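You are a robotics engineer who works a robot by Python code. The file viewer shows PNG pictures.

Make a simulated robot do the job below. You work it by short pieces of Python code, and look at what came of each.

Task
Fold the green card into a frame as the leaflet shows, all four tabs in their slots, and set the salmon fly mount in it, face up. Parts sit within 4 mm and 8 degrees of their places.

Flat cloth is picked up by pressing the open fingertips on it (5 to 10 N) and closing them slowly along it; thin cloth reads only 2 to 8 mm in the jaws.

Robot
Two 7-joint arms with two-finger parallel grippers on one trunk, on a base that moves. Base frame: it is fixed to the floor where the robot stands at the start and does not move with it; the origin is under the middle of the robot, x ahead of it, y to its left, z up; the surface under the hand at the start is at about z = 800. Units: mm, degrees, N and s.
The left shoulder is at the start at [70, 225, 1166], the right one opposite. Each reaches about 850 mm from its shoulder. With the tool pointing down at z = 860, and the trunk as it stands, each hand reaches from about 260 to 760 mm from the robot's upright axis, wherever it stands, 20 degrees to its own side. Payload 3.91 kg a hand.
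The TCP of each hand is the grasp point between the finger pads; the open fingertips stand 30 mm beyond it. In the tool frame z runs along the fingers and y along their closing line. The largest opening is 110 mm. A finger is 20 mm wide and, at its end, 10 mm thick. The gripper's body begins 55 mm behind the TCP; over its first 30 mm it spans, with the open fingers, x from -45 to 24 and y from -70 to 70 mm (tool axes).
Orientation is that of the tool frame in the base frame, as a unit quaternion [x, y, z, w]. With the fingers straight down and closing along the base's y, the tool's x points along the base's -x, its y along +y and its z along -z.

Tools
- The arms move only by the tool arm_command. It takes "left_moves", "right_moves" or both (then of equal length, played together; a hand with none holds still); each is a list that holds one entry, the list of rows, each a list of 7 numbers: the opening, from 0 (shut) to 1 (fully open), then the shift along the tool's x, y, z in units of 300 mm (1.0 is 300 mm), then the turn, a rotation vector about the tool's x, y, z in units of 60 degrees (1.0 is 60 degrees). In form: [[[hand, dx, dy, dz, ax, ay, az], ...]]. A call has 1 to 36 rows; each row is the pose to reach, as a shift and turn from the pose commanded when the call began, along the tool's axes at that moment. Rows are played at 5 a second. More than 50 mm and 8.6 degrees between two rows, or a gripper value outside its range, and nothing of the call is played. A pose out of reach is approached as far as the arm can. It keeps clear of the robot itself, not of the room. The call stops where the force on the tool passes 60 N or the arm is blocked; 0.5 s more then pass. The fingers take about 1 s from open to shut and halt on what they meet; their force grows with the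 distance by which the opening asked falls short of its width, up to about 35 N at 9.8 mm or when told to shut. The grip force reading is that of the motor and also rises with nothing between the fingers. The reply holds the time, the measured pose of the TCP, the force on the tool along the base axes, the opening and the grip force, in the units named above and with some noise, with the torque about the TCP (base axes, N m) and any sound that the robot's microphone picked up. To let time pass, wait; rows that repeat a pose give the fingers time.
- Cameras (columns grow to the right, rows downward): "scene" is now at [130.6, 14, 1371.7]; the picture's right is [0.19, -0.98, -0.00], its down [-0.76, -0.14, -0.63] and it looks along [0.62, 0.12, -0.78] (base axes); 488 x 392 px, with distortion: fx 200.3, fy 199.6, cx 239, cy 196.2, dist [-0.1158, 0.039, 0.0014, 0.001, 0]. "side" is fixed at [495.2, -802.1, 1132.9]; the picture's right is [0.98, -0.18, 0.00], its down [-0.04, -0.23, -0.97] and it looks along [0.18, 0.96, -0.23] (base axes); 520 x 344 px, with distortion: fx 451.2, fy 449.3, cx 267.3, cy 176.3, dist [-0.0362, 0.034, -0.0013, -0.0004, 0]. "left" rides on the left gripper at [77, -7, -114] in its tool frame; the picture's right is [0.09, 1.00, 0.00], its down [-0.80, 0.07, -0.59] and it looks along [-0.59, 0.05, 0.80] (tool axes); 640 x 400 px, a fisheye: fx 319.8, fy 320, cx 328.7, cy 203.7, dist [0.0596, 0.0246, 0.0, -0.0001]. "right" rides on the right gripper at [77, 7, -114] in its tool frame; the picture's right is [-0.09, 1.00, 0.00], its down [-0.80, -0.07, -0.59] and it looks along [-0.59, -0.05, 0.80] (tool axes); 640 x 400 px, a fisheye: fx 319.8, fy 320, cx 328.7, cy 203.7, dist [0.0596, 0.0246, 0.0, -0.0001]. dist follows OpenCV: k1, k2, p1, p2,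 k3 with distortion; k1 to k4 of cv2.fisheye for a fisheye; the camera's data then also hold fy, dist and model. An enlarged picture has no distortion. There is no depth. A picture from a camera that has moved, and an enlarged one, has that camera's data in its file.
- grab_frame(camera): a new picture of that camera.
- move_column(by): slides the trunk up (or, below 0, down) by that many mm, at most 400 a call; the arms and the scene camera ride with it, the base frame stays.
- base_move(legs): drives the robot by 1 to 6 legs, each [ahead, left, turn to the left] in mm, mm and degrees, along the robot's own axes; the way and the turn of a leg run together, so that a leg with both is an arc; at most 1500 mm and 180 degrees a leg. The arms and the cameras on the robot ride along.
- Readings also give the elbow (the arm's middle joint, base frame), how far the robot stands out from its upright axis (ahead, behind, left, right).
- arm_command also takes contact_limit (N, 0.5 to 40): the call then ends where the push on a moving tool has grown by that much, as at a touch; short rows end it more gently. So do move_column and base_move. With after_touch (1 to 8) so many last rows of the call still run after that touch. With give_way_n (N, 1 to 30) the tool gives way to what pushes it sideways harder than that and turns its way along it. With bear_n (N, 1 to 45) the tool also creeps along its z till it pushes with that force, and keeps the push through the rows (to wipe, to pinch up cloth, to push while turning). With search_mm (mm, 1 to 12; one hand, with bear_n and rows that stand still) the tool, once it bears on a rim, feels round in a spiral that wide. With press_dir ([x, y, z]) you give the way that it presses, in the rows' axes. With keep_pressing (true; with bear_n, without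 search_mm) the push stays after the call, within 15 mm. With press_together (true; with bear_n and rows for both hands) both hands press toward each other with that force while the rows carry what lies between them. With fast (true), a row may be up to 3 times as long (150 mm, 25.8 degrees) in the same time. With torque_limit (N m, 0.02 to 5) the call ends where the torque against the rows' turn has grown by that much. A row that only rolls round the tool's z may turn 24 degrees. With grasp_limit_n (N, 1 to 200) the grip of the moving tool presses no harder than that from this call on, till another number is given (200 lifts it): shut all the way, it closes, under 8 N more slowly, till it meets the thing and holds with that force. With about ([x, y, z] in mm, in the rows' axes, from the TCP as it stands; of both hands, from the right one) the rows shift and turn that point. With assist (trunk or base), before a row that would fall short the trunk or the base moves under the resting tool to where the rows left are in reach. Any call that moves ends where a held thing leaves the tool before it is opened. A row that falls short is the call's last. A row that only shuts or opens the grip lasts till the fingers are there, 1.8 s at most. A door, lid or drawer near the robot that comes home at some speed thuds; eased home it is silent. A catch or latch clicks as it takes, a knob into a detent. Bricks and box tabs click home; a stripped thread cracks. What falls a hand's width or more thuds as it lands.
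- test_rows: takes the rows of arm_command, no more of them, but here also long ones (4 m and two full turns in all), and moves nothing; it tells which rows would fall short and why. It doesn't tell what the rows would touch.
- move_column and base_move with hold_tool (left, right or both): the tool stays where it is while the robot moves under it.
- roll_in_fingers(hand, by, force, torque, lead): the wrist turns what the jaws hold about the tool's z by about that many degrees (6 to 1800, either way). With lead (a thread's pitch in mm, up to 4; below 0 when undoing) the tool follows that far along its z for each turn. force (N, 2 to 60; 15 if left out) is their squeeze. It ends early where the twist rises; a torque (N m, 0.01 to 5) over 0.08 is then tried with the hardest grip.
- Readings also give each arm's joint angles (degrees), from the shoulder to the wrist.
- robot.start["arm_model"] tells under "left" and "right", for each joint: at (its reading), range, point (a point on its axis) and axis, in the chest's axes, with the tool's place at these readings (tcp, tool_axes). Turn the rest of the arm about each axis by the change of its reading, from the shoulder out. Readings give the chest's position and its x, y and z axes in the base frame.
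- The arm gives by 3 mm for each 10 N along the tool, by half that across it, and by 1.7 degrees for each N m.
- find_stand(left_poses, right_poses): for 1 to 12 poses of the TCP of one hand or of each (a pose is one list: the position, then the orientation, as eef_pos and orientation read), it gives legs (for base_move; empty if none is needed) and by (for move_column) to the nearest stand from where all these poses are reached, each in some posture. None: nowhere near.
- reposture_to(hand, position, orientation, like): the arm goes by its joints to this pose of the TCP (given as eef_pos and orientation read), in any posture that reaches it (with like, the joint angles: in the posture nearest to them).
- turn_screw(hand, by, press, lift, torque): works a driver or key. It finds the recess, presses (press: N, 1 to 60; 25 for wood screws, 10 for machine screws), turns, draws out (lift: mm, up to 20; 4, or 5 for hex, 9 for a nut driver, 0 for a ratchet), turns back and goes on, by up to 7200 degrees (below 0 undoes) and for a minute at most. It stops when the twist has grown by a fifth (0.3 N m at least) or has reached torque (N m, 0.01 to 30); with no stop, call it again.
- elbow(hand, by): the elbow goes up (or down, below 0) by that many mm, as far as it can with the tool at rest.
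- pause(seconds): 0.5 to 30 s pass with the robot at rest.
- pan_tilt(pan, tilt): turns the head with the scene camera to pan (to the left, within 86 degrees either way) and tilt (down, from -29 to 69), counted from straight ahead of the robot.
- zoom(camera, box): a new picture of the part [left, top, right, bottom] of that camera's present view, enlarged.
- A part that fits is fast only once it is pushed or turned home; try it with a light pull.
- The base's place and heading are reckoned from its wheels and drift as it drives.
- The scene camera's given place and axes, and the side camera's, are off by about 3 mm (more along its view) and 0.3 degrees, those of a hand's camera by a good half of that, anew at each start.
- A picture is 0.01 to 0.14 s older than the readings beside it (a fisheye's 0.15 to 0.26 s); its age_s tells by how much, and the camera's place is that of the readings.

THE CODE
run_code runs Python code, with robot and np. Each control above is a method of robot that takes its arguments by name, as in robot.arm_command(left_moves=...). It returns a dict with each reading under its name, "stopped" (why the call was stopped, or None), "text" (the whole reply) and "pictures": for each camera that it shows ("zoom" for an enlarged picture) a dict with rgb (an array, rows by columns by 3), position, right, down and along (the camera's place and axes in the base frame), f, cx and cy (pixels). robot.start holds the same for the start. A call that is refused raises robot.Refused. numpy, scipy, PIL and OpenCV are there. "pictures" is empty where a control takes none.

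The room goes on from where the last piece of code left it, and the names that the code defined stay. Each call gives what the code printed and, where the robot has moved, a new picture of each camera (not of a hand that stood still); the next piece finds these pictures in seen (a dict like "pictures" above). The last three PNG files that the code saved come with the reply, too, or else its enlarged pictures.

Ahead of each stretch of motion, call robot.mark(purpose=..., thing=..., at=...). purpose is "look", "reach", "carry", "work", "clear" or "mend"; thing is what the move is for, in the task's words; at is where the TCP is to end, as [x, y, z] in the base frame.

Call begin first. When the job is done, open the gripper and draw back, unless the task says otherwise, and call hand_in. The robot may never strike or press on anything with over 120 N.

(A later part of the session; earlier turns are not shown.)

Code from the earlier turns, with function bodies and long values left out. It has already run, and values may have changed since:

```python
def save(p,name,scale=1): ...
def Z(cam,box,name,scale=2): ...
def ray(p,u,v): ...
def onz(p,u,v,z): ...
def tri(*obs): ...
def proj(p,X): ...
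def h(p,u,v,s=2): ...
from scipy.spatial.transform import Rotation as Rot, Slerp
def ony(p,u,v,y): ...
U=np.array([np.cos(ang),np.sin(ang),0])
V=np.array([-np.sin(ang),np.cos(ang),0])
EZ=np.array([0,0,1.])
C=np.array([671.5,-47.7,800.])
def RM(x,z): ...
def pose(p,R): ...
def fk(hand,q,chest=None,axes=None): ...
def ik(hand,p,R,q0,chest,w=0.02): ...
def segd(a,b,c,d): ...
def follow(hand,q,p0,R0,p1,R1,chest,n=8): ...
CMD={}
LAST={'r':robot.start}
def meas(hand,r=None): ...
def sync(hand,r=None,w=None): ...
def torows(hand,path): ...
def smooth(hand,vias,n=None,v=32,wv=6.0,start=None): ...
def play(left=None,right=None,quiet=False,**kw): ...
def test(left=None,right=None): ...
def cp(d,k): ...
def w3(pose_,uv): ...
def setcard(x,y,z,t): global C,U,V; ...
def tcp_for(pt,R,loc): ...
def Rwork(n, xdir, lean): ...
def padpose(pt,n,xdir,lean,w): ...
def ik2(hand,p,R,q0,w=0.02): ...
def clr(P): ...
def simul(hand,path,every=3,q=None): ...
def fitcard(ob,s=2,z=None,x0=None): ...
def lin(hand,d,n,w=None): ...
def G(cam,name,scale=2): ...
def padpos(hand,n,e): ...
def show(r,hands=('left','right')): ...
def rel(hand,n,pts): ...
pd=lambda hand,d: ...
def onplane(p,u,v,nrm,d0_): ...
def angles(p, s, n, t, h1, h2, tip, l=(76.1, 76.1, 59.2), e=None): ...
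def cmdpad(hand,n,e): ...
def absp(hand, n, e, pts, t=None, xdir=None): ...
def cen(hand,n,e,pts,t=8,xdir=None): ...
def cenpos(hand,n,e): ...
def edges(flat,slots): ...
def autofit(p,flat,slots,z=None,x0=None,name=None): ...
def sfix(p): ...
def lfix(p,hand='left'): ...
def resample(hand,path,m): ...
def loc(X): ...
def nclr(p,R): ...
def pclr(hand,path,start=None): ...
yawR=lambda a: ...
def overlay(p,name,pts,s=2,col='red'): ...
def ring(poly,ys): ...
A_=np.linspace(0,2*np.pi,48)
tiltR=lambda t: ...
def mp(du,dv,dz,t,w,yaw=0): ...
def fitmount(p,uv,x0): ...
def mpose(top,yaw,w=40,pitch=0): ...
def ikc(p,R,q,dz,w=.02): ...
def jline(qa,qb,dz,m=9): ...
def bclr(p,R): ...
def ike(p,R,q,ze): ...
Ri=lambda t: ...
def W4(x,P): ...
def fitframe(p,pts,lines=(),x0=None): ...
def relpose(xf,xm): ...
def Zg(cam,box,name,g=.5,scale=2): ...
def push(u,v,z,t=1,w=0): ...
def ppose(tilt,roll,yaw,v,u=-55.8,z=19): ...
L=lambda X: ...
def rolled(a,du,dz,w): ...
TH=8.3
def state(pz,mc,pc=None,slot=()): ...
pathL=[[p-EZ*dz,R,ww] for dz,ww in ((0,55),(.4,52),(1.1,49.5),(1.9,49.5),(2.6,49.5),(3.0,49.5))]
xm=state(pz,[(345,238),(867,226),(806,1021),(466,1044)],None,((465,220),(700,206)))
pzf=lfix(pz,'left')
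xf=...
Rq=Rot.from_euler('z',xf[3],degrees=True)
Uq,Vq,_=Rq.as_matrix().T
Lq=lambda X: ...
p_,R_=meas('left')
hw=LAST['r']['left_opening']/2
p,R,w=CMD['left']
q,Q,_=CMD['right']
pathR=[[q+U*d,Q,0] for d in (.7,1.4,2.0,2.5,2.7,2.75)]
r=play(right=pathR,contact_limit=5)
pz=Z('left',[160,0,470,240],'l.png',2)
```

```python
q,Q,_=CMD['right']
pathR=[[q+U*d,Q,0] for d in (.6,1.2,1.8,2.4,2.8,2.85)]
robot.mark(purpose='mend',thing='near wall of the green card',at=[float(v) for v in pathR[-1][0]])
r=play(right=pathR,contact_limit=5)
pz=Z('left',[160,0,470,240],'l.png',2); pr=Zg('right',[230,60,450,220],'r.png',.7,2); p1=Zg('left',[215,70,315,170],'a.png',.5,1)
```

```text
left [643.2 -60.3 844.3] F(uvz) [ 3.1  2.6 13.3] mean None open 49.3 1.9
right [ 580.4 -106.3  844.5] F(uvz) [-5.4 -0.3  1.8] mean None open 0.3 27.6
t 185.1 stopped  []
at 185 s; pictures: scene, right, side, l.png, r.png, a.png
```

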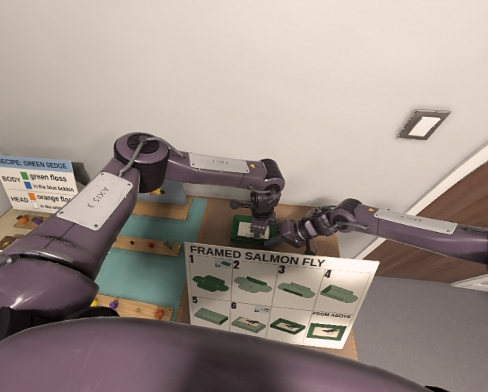

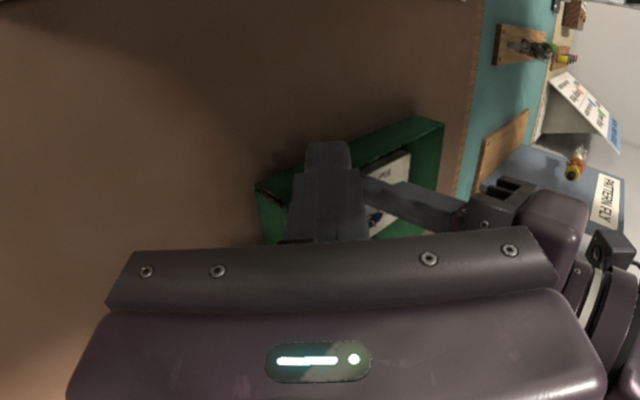

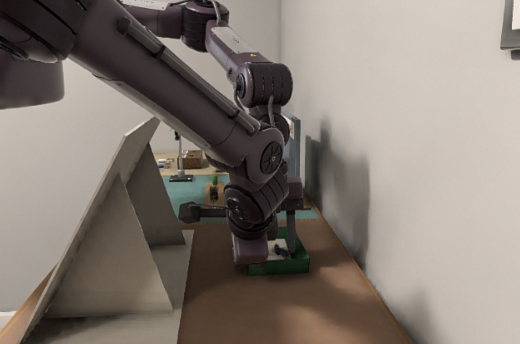

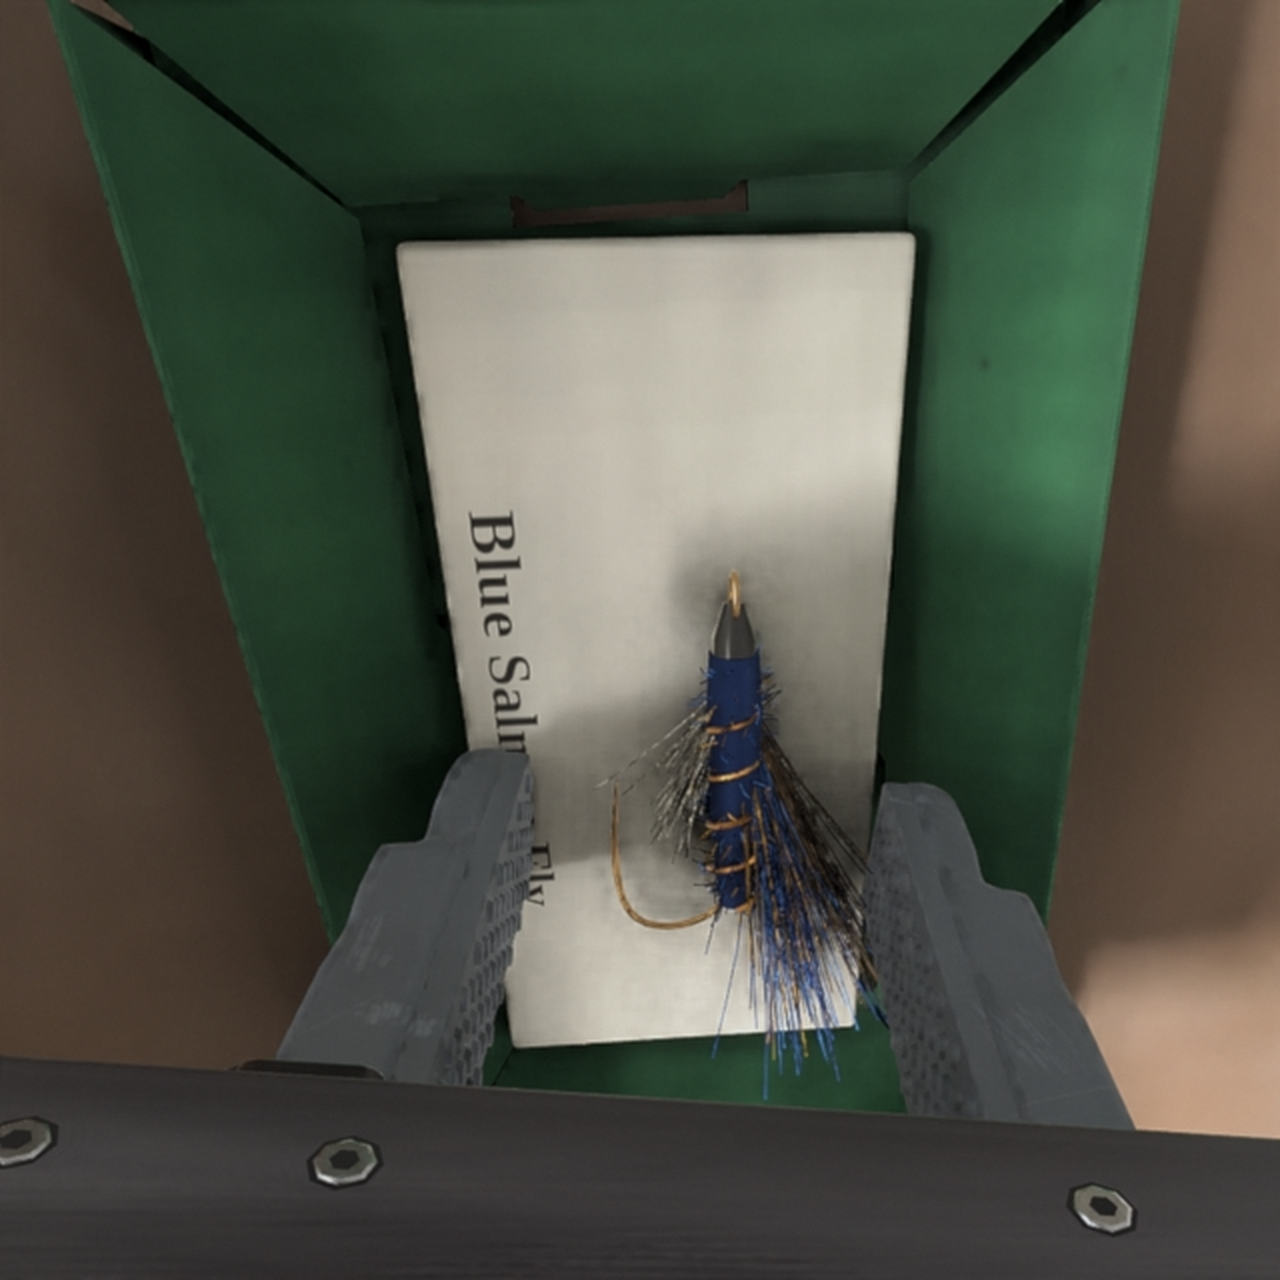

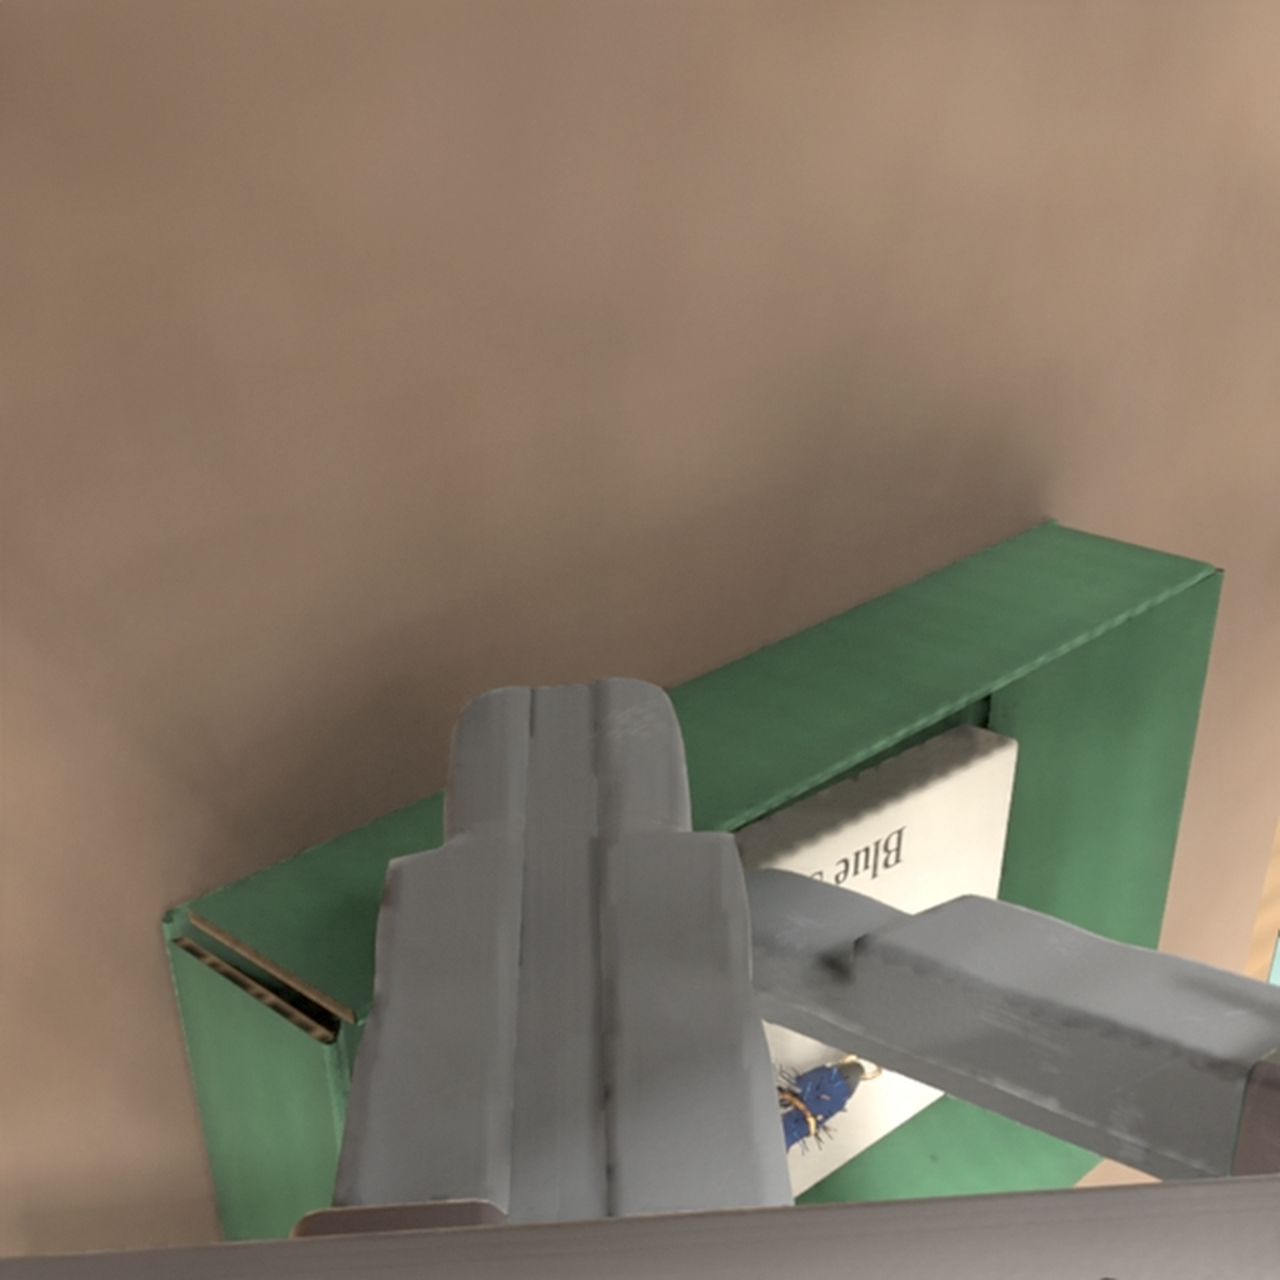

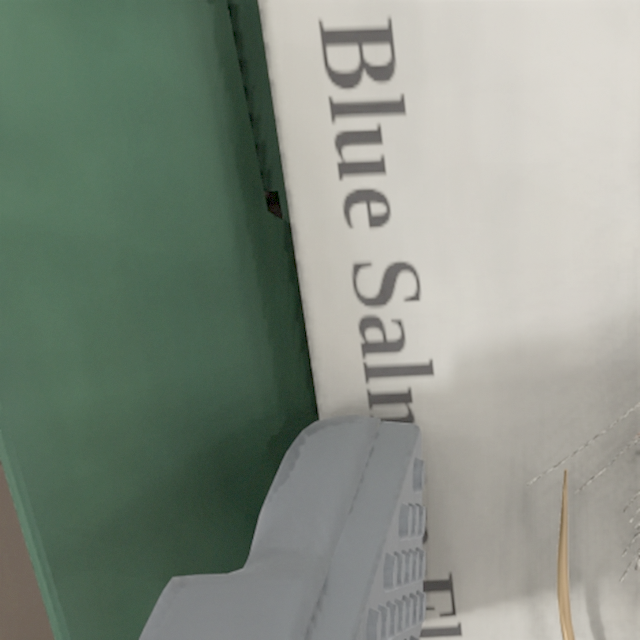

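```python
print(LAST['r']['text'])
pzf=lfix(pz,'left'); prf=lfix(pr,'right'); p1f=lfix(p1,'left')
xm=fitmount(pzf,[(396,242),(915,232),(854,1025),(513,1048)],np.r_[C+EZ*9,0,0,-5])
S=np.array([onz(*h(pzf,*a),xm[2]-TH) for a in ((513,226),(748,210))]); d=S[1]-S[0]; print('slot len',np.linalg.norm(d),np.degrees(np.arctan2(d[1],d[0])))
xf=fitframe(prf,[((165,915),(-51.6,-78.6,-1)),((1053,519),(-51.6,78.6,-1)),((333,1043),(-49.2,-78.4,25.5)),((1223,570),(-49.2,78.4,25.5))])
Rq=Rot.from_euler('z',xf[3],degrees=True); Uq,Vq,_=Rq.as_matrix().T; Lq=lambda X:Rq.inv().apply(X-xf[:3])
print('ridge',Lq(onplane(*h(prf,356,1016),Vq,xf[:3]@Vq-76.1)),Lq(onplane(*h(prf,1214,566),Vq,xf[:3]@Vq+76.1)))
pa=Zg('left',[235,85,285,135],'a.png',.45,2); pb=Zg('left',[215,0,290,50],'b.png',.45,2); pc=Zg('left',[245,185,295,235],'c.png',.45,2)
```

```text
time: 185.1
left_eef_pos: [643.2, -60.3, 844.3]
left_orientation: [0.772, 0.634, 0.04, 0.021]
left_ft_force: [3.2, 2.5, 13.3]
left_still pressing with: 14
left_ft_torque: [-0.01, 0.23, 0.04]
left_opening: 49.3
left_finger_force: 1.9
left_joint angles: [84.6, 7.6, -112.3, 74.9, -66.2, -4.6, 65.6]
left_elbow: [539.5, 187.8, 1224.1]
right_eef_pos: [580.4, -106.3, 844.5]
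right_orientation: [-0.01, 0.924, 0.382, -0.006]
right_ft_force: [-5.4, 0.0, 1.8]
right_ft_torque: [0.05, 0.14, 0.06]
right_opening: 0.3
right_finger_force: 27.6
right_joint angles: [76.6, 39.2, -113.3, 90.8, -28.0, 22.8, 134.6]
right_elbow: [388.1, -444.6, 1194.5]
right joints allow a turn about the tool's z of: [50.0, -320.0]
trunk travel left (down, up): [-755.0, 185.0]
robot x, y, heading: [137.5, -3.5, -8.2]
stands out: [555.0, 265.0, 321.0, 480.0]
chest position: [146.1, -5.1, 1259.4]
chest axes: [[0.9898, -0.1427, -0.0028], [0.1427, 0.9898, 0.0008], [0.0026, -0.0012, 1.0]]
head pan, tilt: [10.8, 50.8]
mount [643.78, -43.74, 810.19, -0.32, 0.45, -5.3] res [-0.  -0.  -0.   0.1  0.2 -0.1 -0.1 -0. ]
slot len 27.9248648416524 -2.9562469979423267
frame [642.17, -43.39, 800.64, -2.81] res [-2.   0.9  1.7 -0.7  1.9 -0.8 -1.8  0.6]
ridge [-50.8 -76.1  25.6] [-50.6  76.1  25.6]
at 185 s; pictures: a.png, b.png, c.png
```

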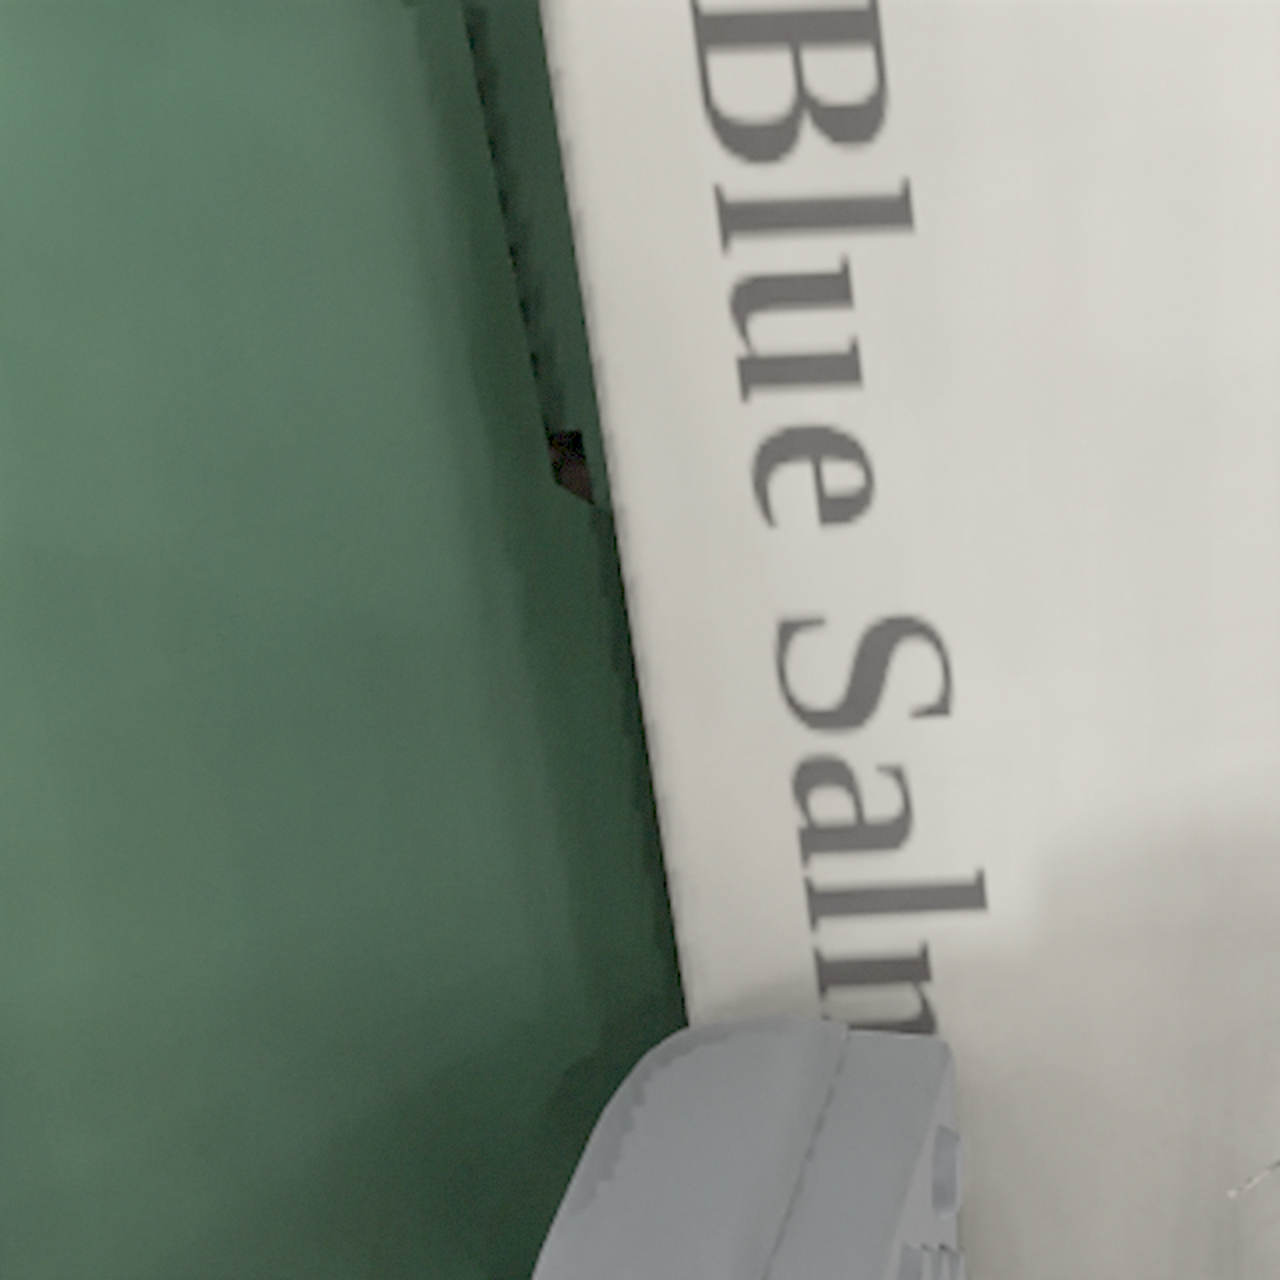

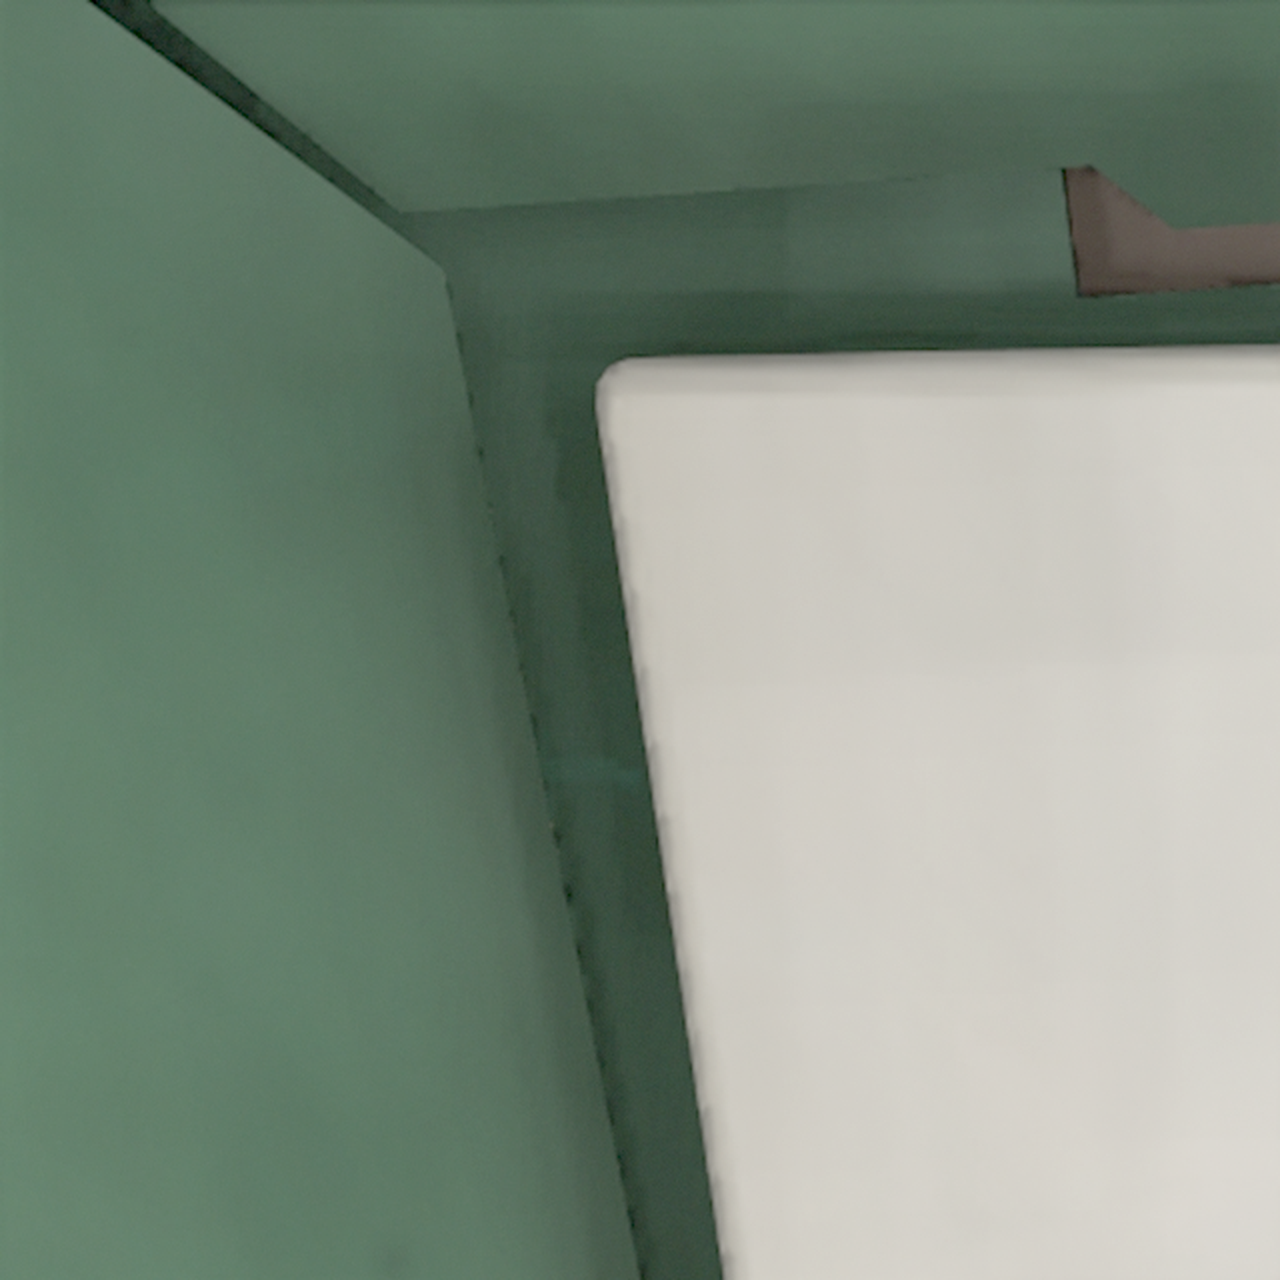

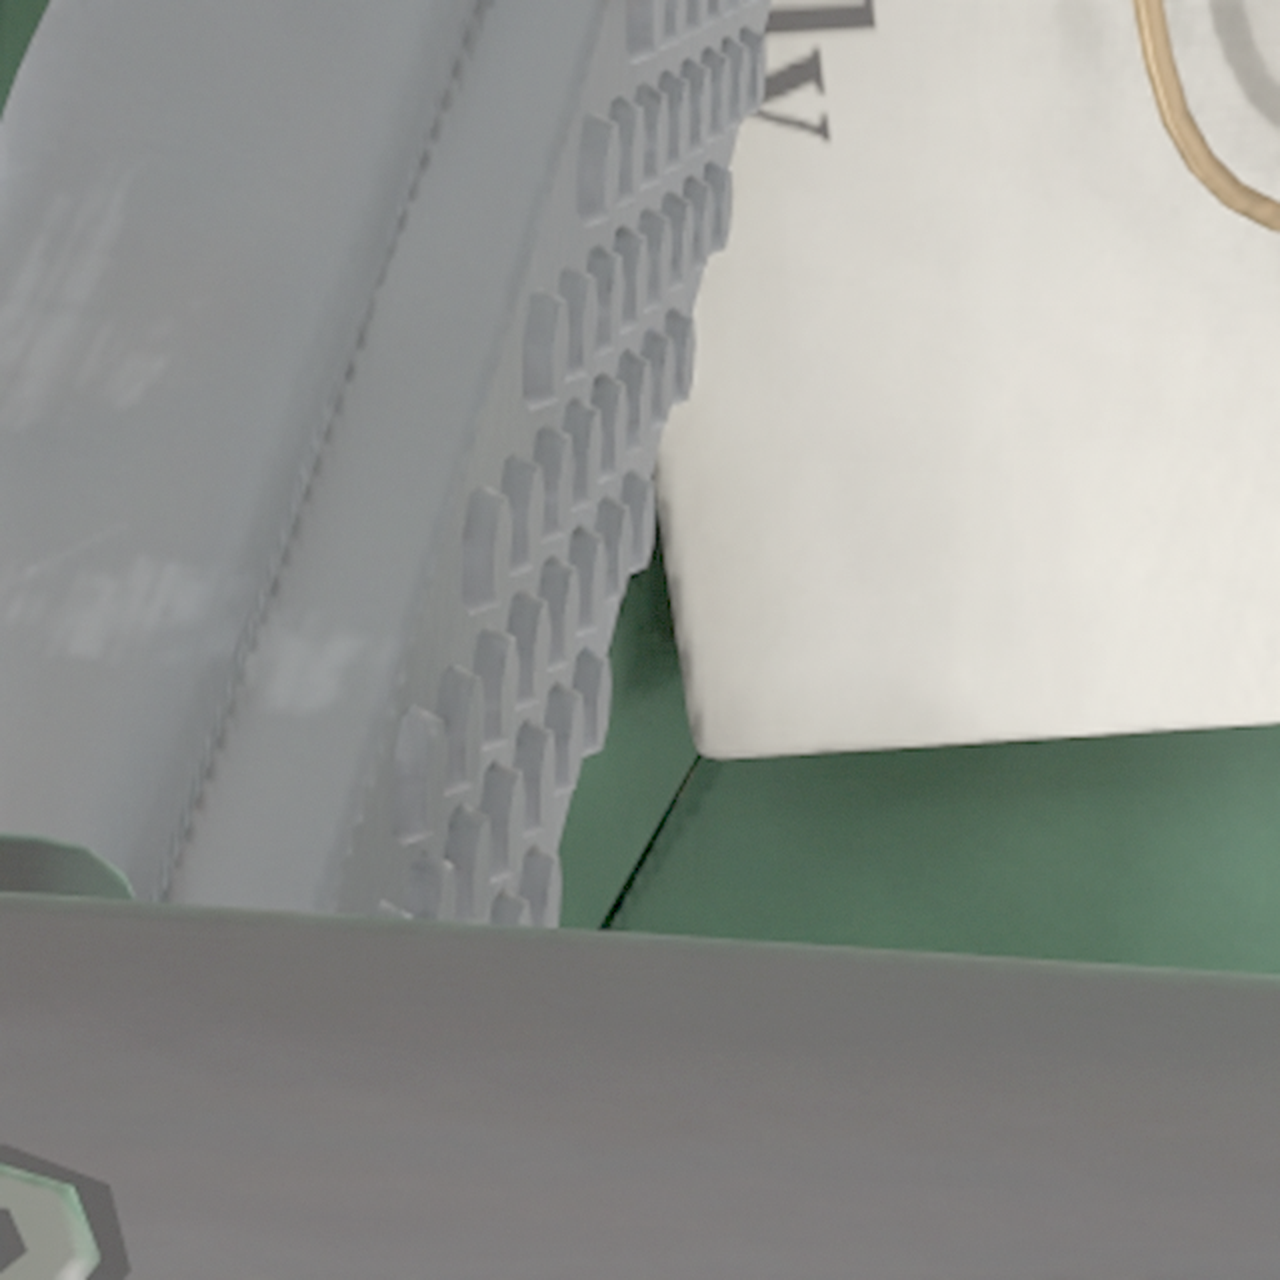

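```python
setcard(644.0,-42.9,801.9,-2.9)
pl_,Rl_=meas('left'); pr_,Rr_=meas('right'); hw=LAST['r']['left_opening']/2; B3=np.c_[U,V,EZ]
def shell(x,y,z,st=5):
    g=np.array(np.meshgrid(*[np.linspace(a,b,int(abs(b-a)/st)+2) for a,b in (x,y,z)])).reshape(3,-1).T
    return g[np.any([np.isclose(g[:,i],v) for i,ab in enumerate((x,y,z)) for v in ab],axis=0)]
HD=np.vstack([shell((-22,24),(-70,70),(-103,-55)),shell((-45,-22),(-18,18),(-103,-62)),[[36*np.cos(a),36*np.sin(a),z] for a in A_[::2] for z in np.arange(-230,-100,8)]])
XR=pr_+HD@Rr_.T
from scipy.spatial import cKDTree
tr=cKDTree(XR)
def swing(pivl,yaw,pitch):
    piv=pl_+Rl_@pivl; Q=Rot.from_euler('z',yaw,degrees=True).as_matrix()@Rot.from_rotvec(-U*np.radians(pitch)).as_matrix()
    p=piv+Q@(pl_-piv); R=Q@Rl_
    cs=[((p+R@[x,y+.7,30]-C)@B3).round(1).tolist() for x,y in ((-10,-hw-11),(10,-hw-11),(-10,hw+11),(10,hw+11),(10,hw))]
    print('yaw',yaw,'pitch',pitch,'clr %.0f'%tr.query(p+HD@R.T)[0].min(),cs)
swing([-10,-hw-7,30],0,0)
for y_ in (18,23): swing([-10,-hw-7,30],y_,0)
for y_,pt in ((-12,5),(-16,5),(-16,8)): swing([10,-hw-9,30],y_,pt)
```

```text
yaw 0 pitch 0 clr 6 [[-33.2, -21.5, 9.3], [-30.3, -1.8, 10.0], [37.1, -31.9, 15.2], [40.0, -12.1, 15.9], [29.1, -10.5, 15.0]]
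yaw 18 pitch 0 clr 11 [[-33.2, -22.6, 9.3], [-36.6, -2.9, 10.0], [36.9, -10.7, 15.2], [33.5, 9.0, 15.9], [22.7, 7.2, 15.0]]
yaw 23 pitch 0 clr 7 [[-33.1, -22.9, 9.3], [-38.2, -3.5, 10.0], [35.6, -4.9, 15.2], [30.5, 14.4, 15.9], [19.9, 11.6, 15.0]]
yaw -12 pitch 5 clr 4 [[-37.2, -20.2, 11.0], [-30.3, -1.5, 10.0], [29.5, -44.5, 17.8], [36.5, -25.7, 16.8], [26.2, -22.0, 15.7]]
yaw -16 pitch 5 clr 3 [[-38.4, -19.6, 11.0], [-30.2, -1.4, 10.0], [26.4, -48.4, 17.8], [34.6, -30.2, 16.8], [24.6, -25.8, 15.7]]
yaw -16 pitch 8 clr 9 [[-38.4, -19.6, 12.0], [-30.2, -1.4, 9.9], [26.6, -48.0, 19.3], [34.7, -29.9, 17.3], [24.7, -25.5, 16.1]]
at 185 s; pictures: none, as the robot has not moved
```

```python
q,Q,_=CMD['right']
robot.mark(purpose='mend',thing='near tab of the green card',at=[float(v) for v in pl_])
r=play(right=[[q-U*1.2,Q,0],[q-U*2.0,Q,0]])
p,R,w=CMD['left']; piv=p+R@[-10,-hw-7,30]
def yawed(a):
    Qz=Rot.from_euler('z',a,degrees=True).as_matrix(); return [piv+Qz@(p-piv),Qz@R,49.5]
pathL=[yawed(a) for a in (2,5.5,9.5,13.5,16.5,19,20.7,21.7,22)]
robot.mark(purpose='mend',thing='near tab of the green card',at=[float(v) for v in pathL[-1][0]])
r=play(left=pathL,bear_n=14,press_dir=pd('left',-EZ),keep_pressing=True); print(r['left_ft_torque'])
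pz=Z('left',[160,0,520,240],'l.png',2); pr=Zg('right',[230,60,450,220],'r.png',.7,2); pq=Zg('scene',[222,200,292,256],'q.png',.6)
```

```text
left [643.2 -60.2 844.2] F(uvz) [ 1.6  2.1 13.2] mean None open 49.3 2.4
right [ 580.3 -106.2  844.5] F(uvz) [-2.5 -0.4 -1.3] mean None open 0.3 27.8
t 185.7 stopped  []
left [639.2 -49.6 844.9] F(uvz) [ 0.6  0.7 14.5] mean None open 48.4 0.0
right [ 579.5 -106.1  845.7] F(uvz) [-1.1 -0.5 -0.2] mean None open 0.3 27.0
t 187.8 stopped  []
[-0.15, 0.38, -0.12]
at 188 s; pictures: scene, left, side, l.png, r.png, q.png
```

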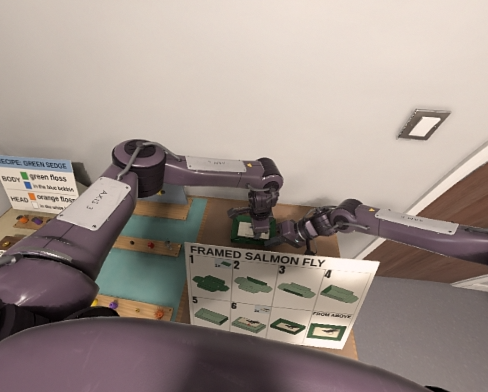

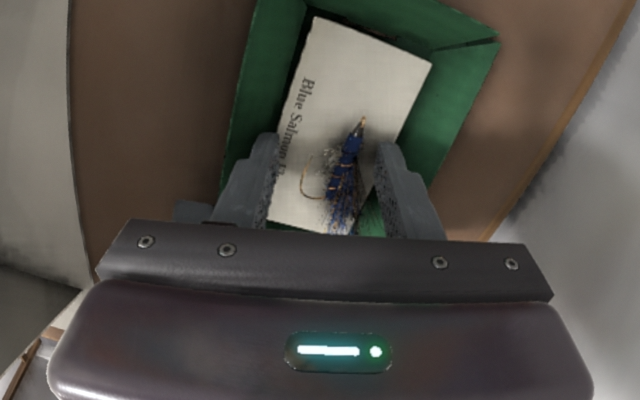

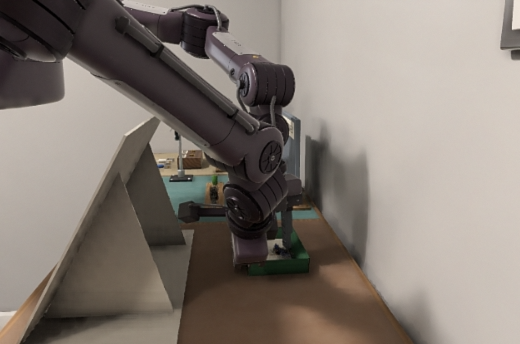

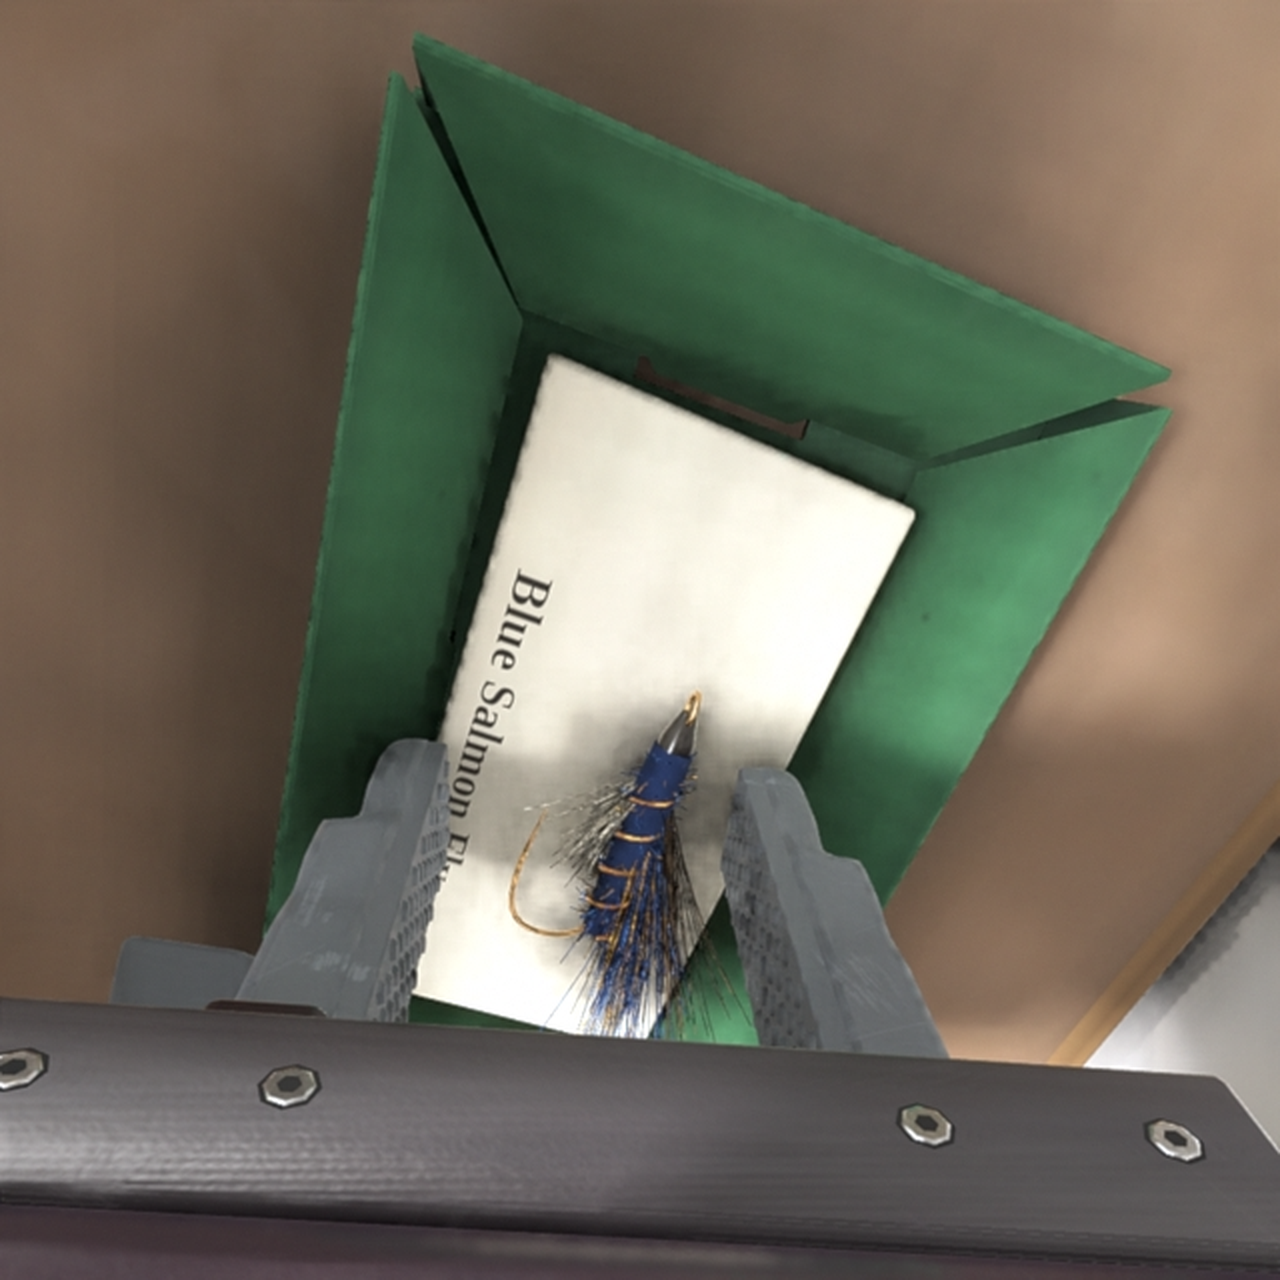

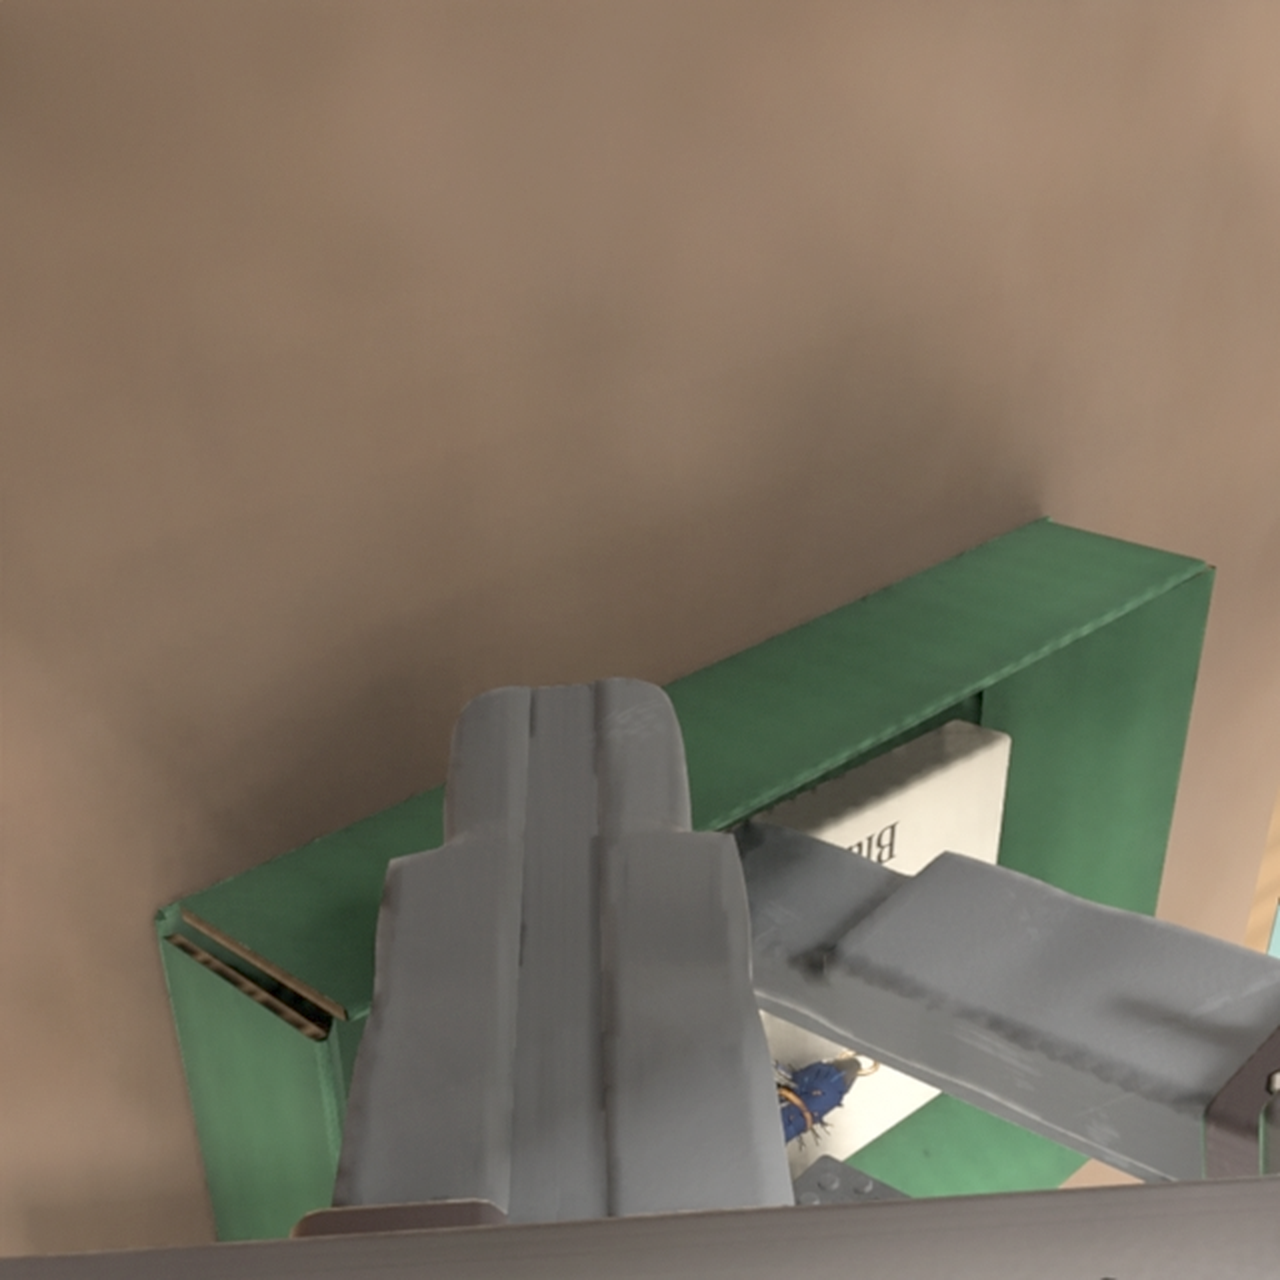

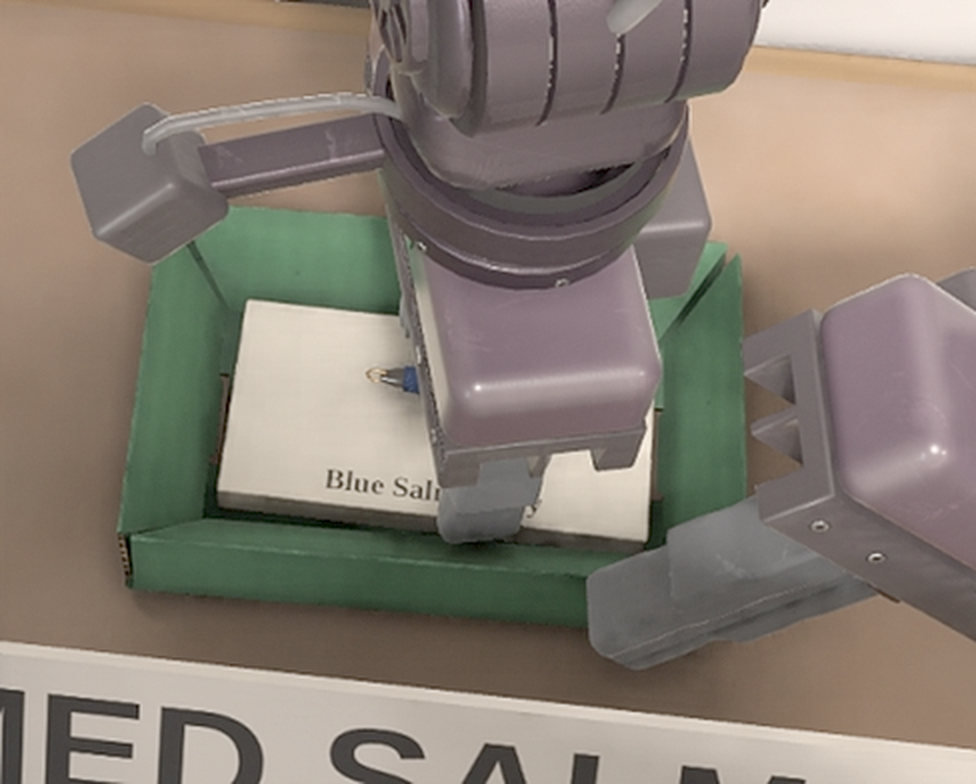

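```python
print(LAST['r']['text'][:330], [l for l in LAST['r']['text'].split('\n')[-4:]])
pzf=lfix(pz,'left'); prf=lfix(pr,'right')
xf=fitframe(pzf,[((633,381),(-13.7,57.8,0)),((803,440),(13.7,57.8,0)),((415,32),(-49.2,79.4,25.3)),((1172,371),(49.2,79.4,25.3))],[((1173,411),[53,-76,25.3],[53,76,25.3]),((885,910),[53,-76,25.3],[53,76,25.3])],x0=np.r_[C,-2.9])
Rq=Rot.from_euler('z',xf[3],degrees=True); Uq,Vq,_=Rq.as_matrix().T; Lq=lambda X:Rq.inv().apply(X-xf[:3])
print('near panel edge',Lq(onz(*h(pzf,521,320),xf[2]+1.6)),'far',Lq(onz(*h(pzf,917,472),xf[2]+1.6)),'near ridge',Lq(onz(*h(pzf,389,72),xf[2]+25.3)))
q,Q,_=CMD['right']
robot.mark(purpose='clear',thing='near wall of the green card',at=[float(v) for v in q-U*5])
r=play(right=[[q-U*d,Q,0] for d in (1.5,3.5,4.8,5,5)])
pz=Z('left',[160,0,520,240],'l.png',2); pr=Zg('right',[230,60,450,220],'r.png',.7,2); pa=Zg('left',[250,70,320,140],'a.png',.45,1)
```

```text
time: 187.8
left_eef_pos: [639.2, -49.6, 844.9]
left_orientation: [0.637, 0.77, 0.041, 0.012]
left_ft_force: [0.6, 0.7, 14.5]
left_still pressing with: 14
left_ft_torque: [-0.15, 0.38, -0.12]
left_opening: 48.4
left_finger_force: 0.0
left_joint angles: [81.7, 9.1, -107.8, 74.3, -70.9, -7.5, 85.1]
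left_elbow: [541.0, 195.4, 1211. ['stands out: [555.0, 265.0, 327.0, 481.0]', 'chest position: [145.8, -5.9, 1260.2]', 'chest axes: [[0.9898, -0.1427, -0.0029], [0.1427, 0.9898, 0.0005], [0.0028, -0.0009, 1.0]]', 'head pan, tilt: [10.8, 50.8]']
frame [644.04, -41.02, 801.13, -2.28] res [ 1.3 -3.  -0.9 -1.  -0.8  1.1 -1.2  1.  -1.6 -0.9]
near panel edge [-31.6  59.1   1.6] far [33.  59.1  1.6] near ridge [-51.   75.8  25.3]
left [639.3 -49.7 844.9] F(uvz) [-0.6  2.2 14.1] mean None open 48.4 0.1
right [ 575.5 -104.5  843.9] F(uvz) [-0.3 -0.5 -0.5] mean None open 0.3 26.9
t 188.8 stopped  []
at 189 s; pictures: scene, right, side, l.png, r.png, a.png
```

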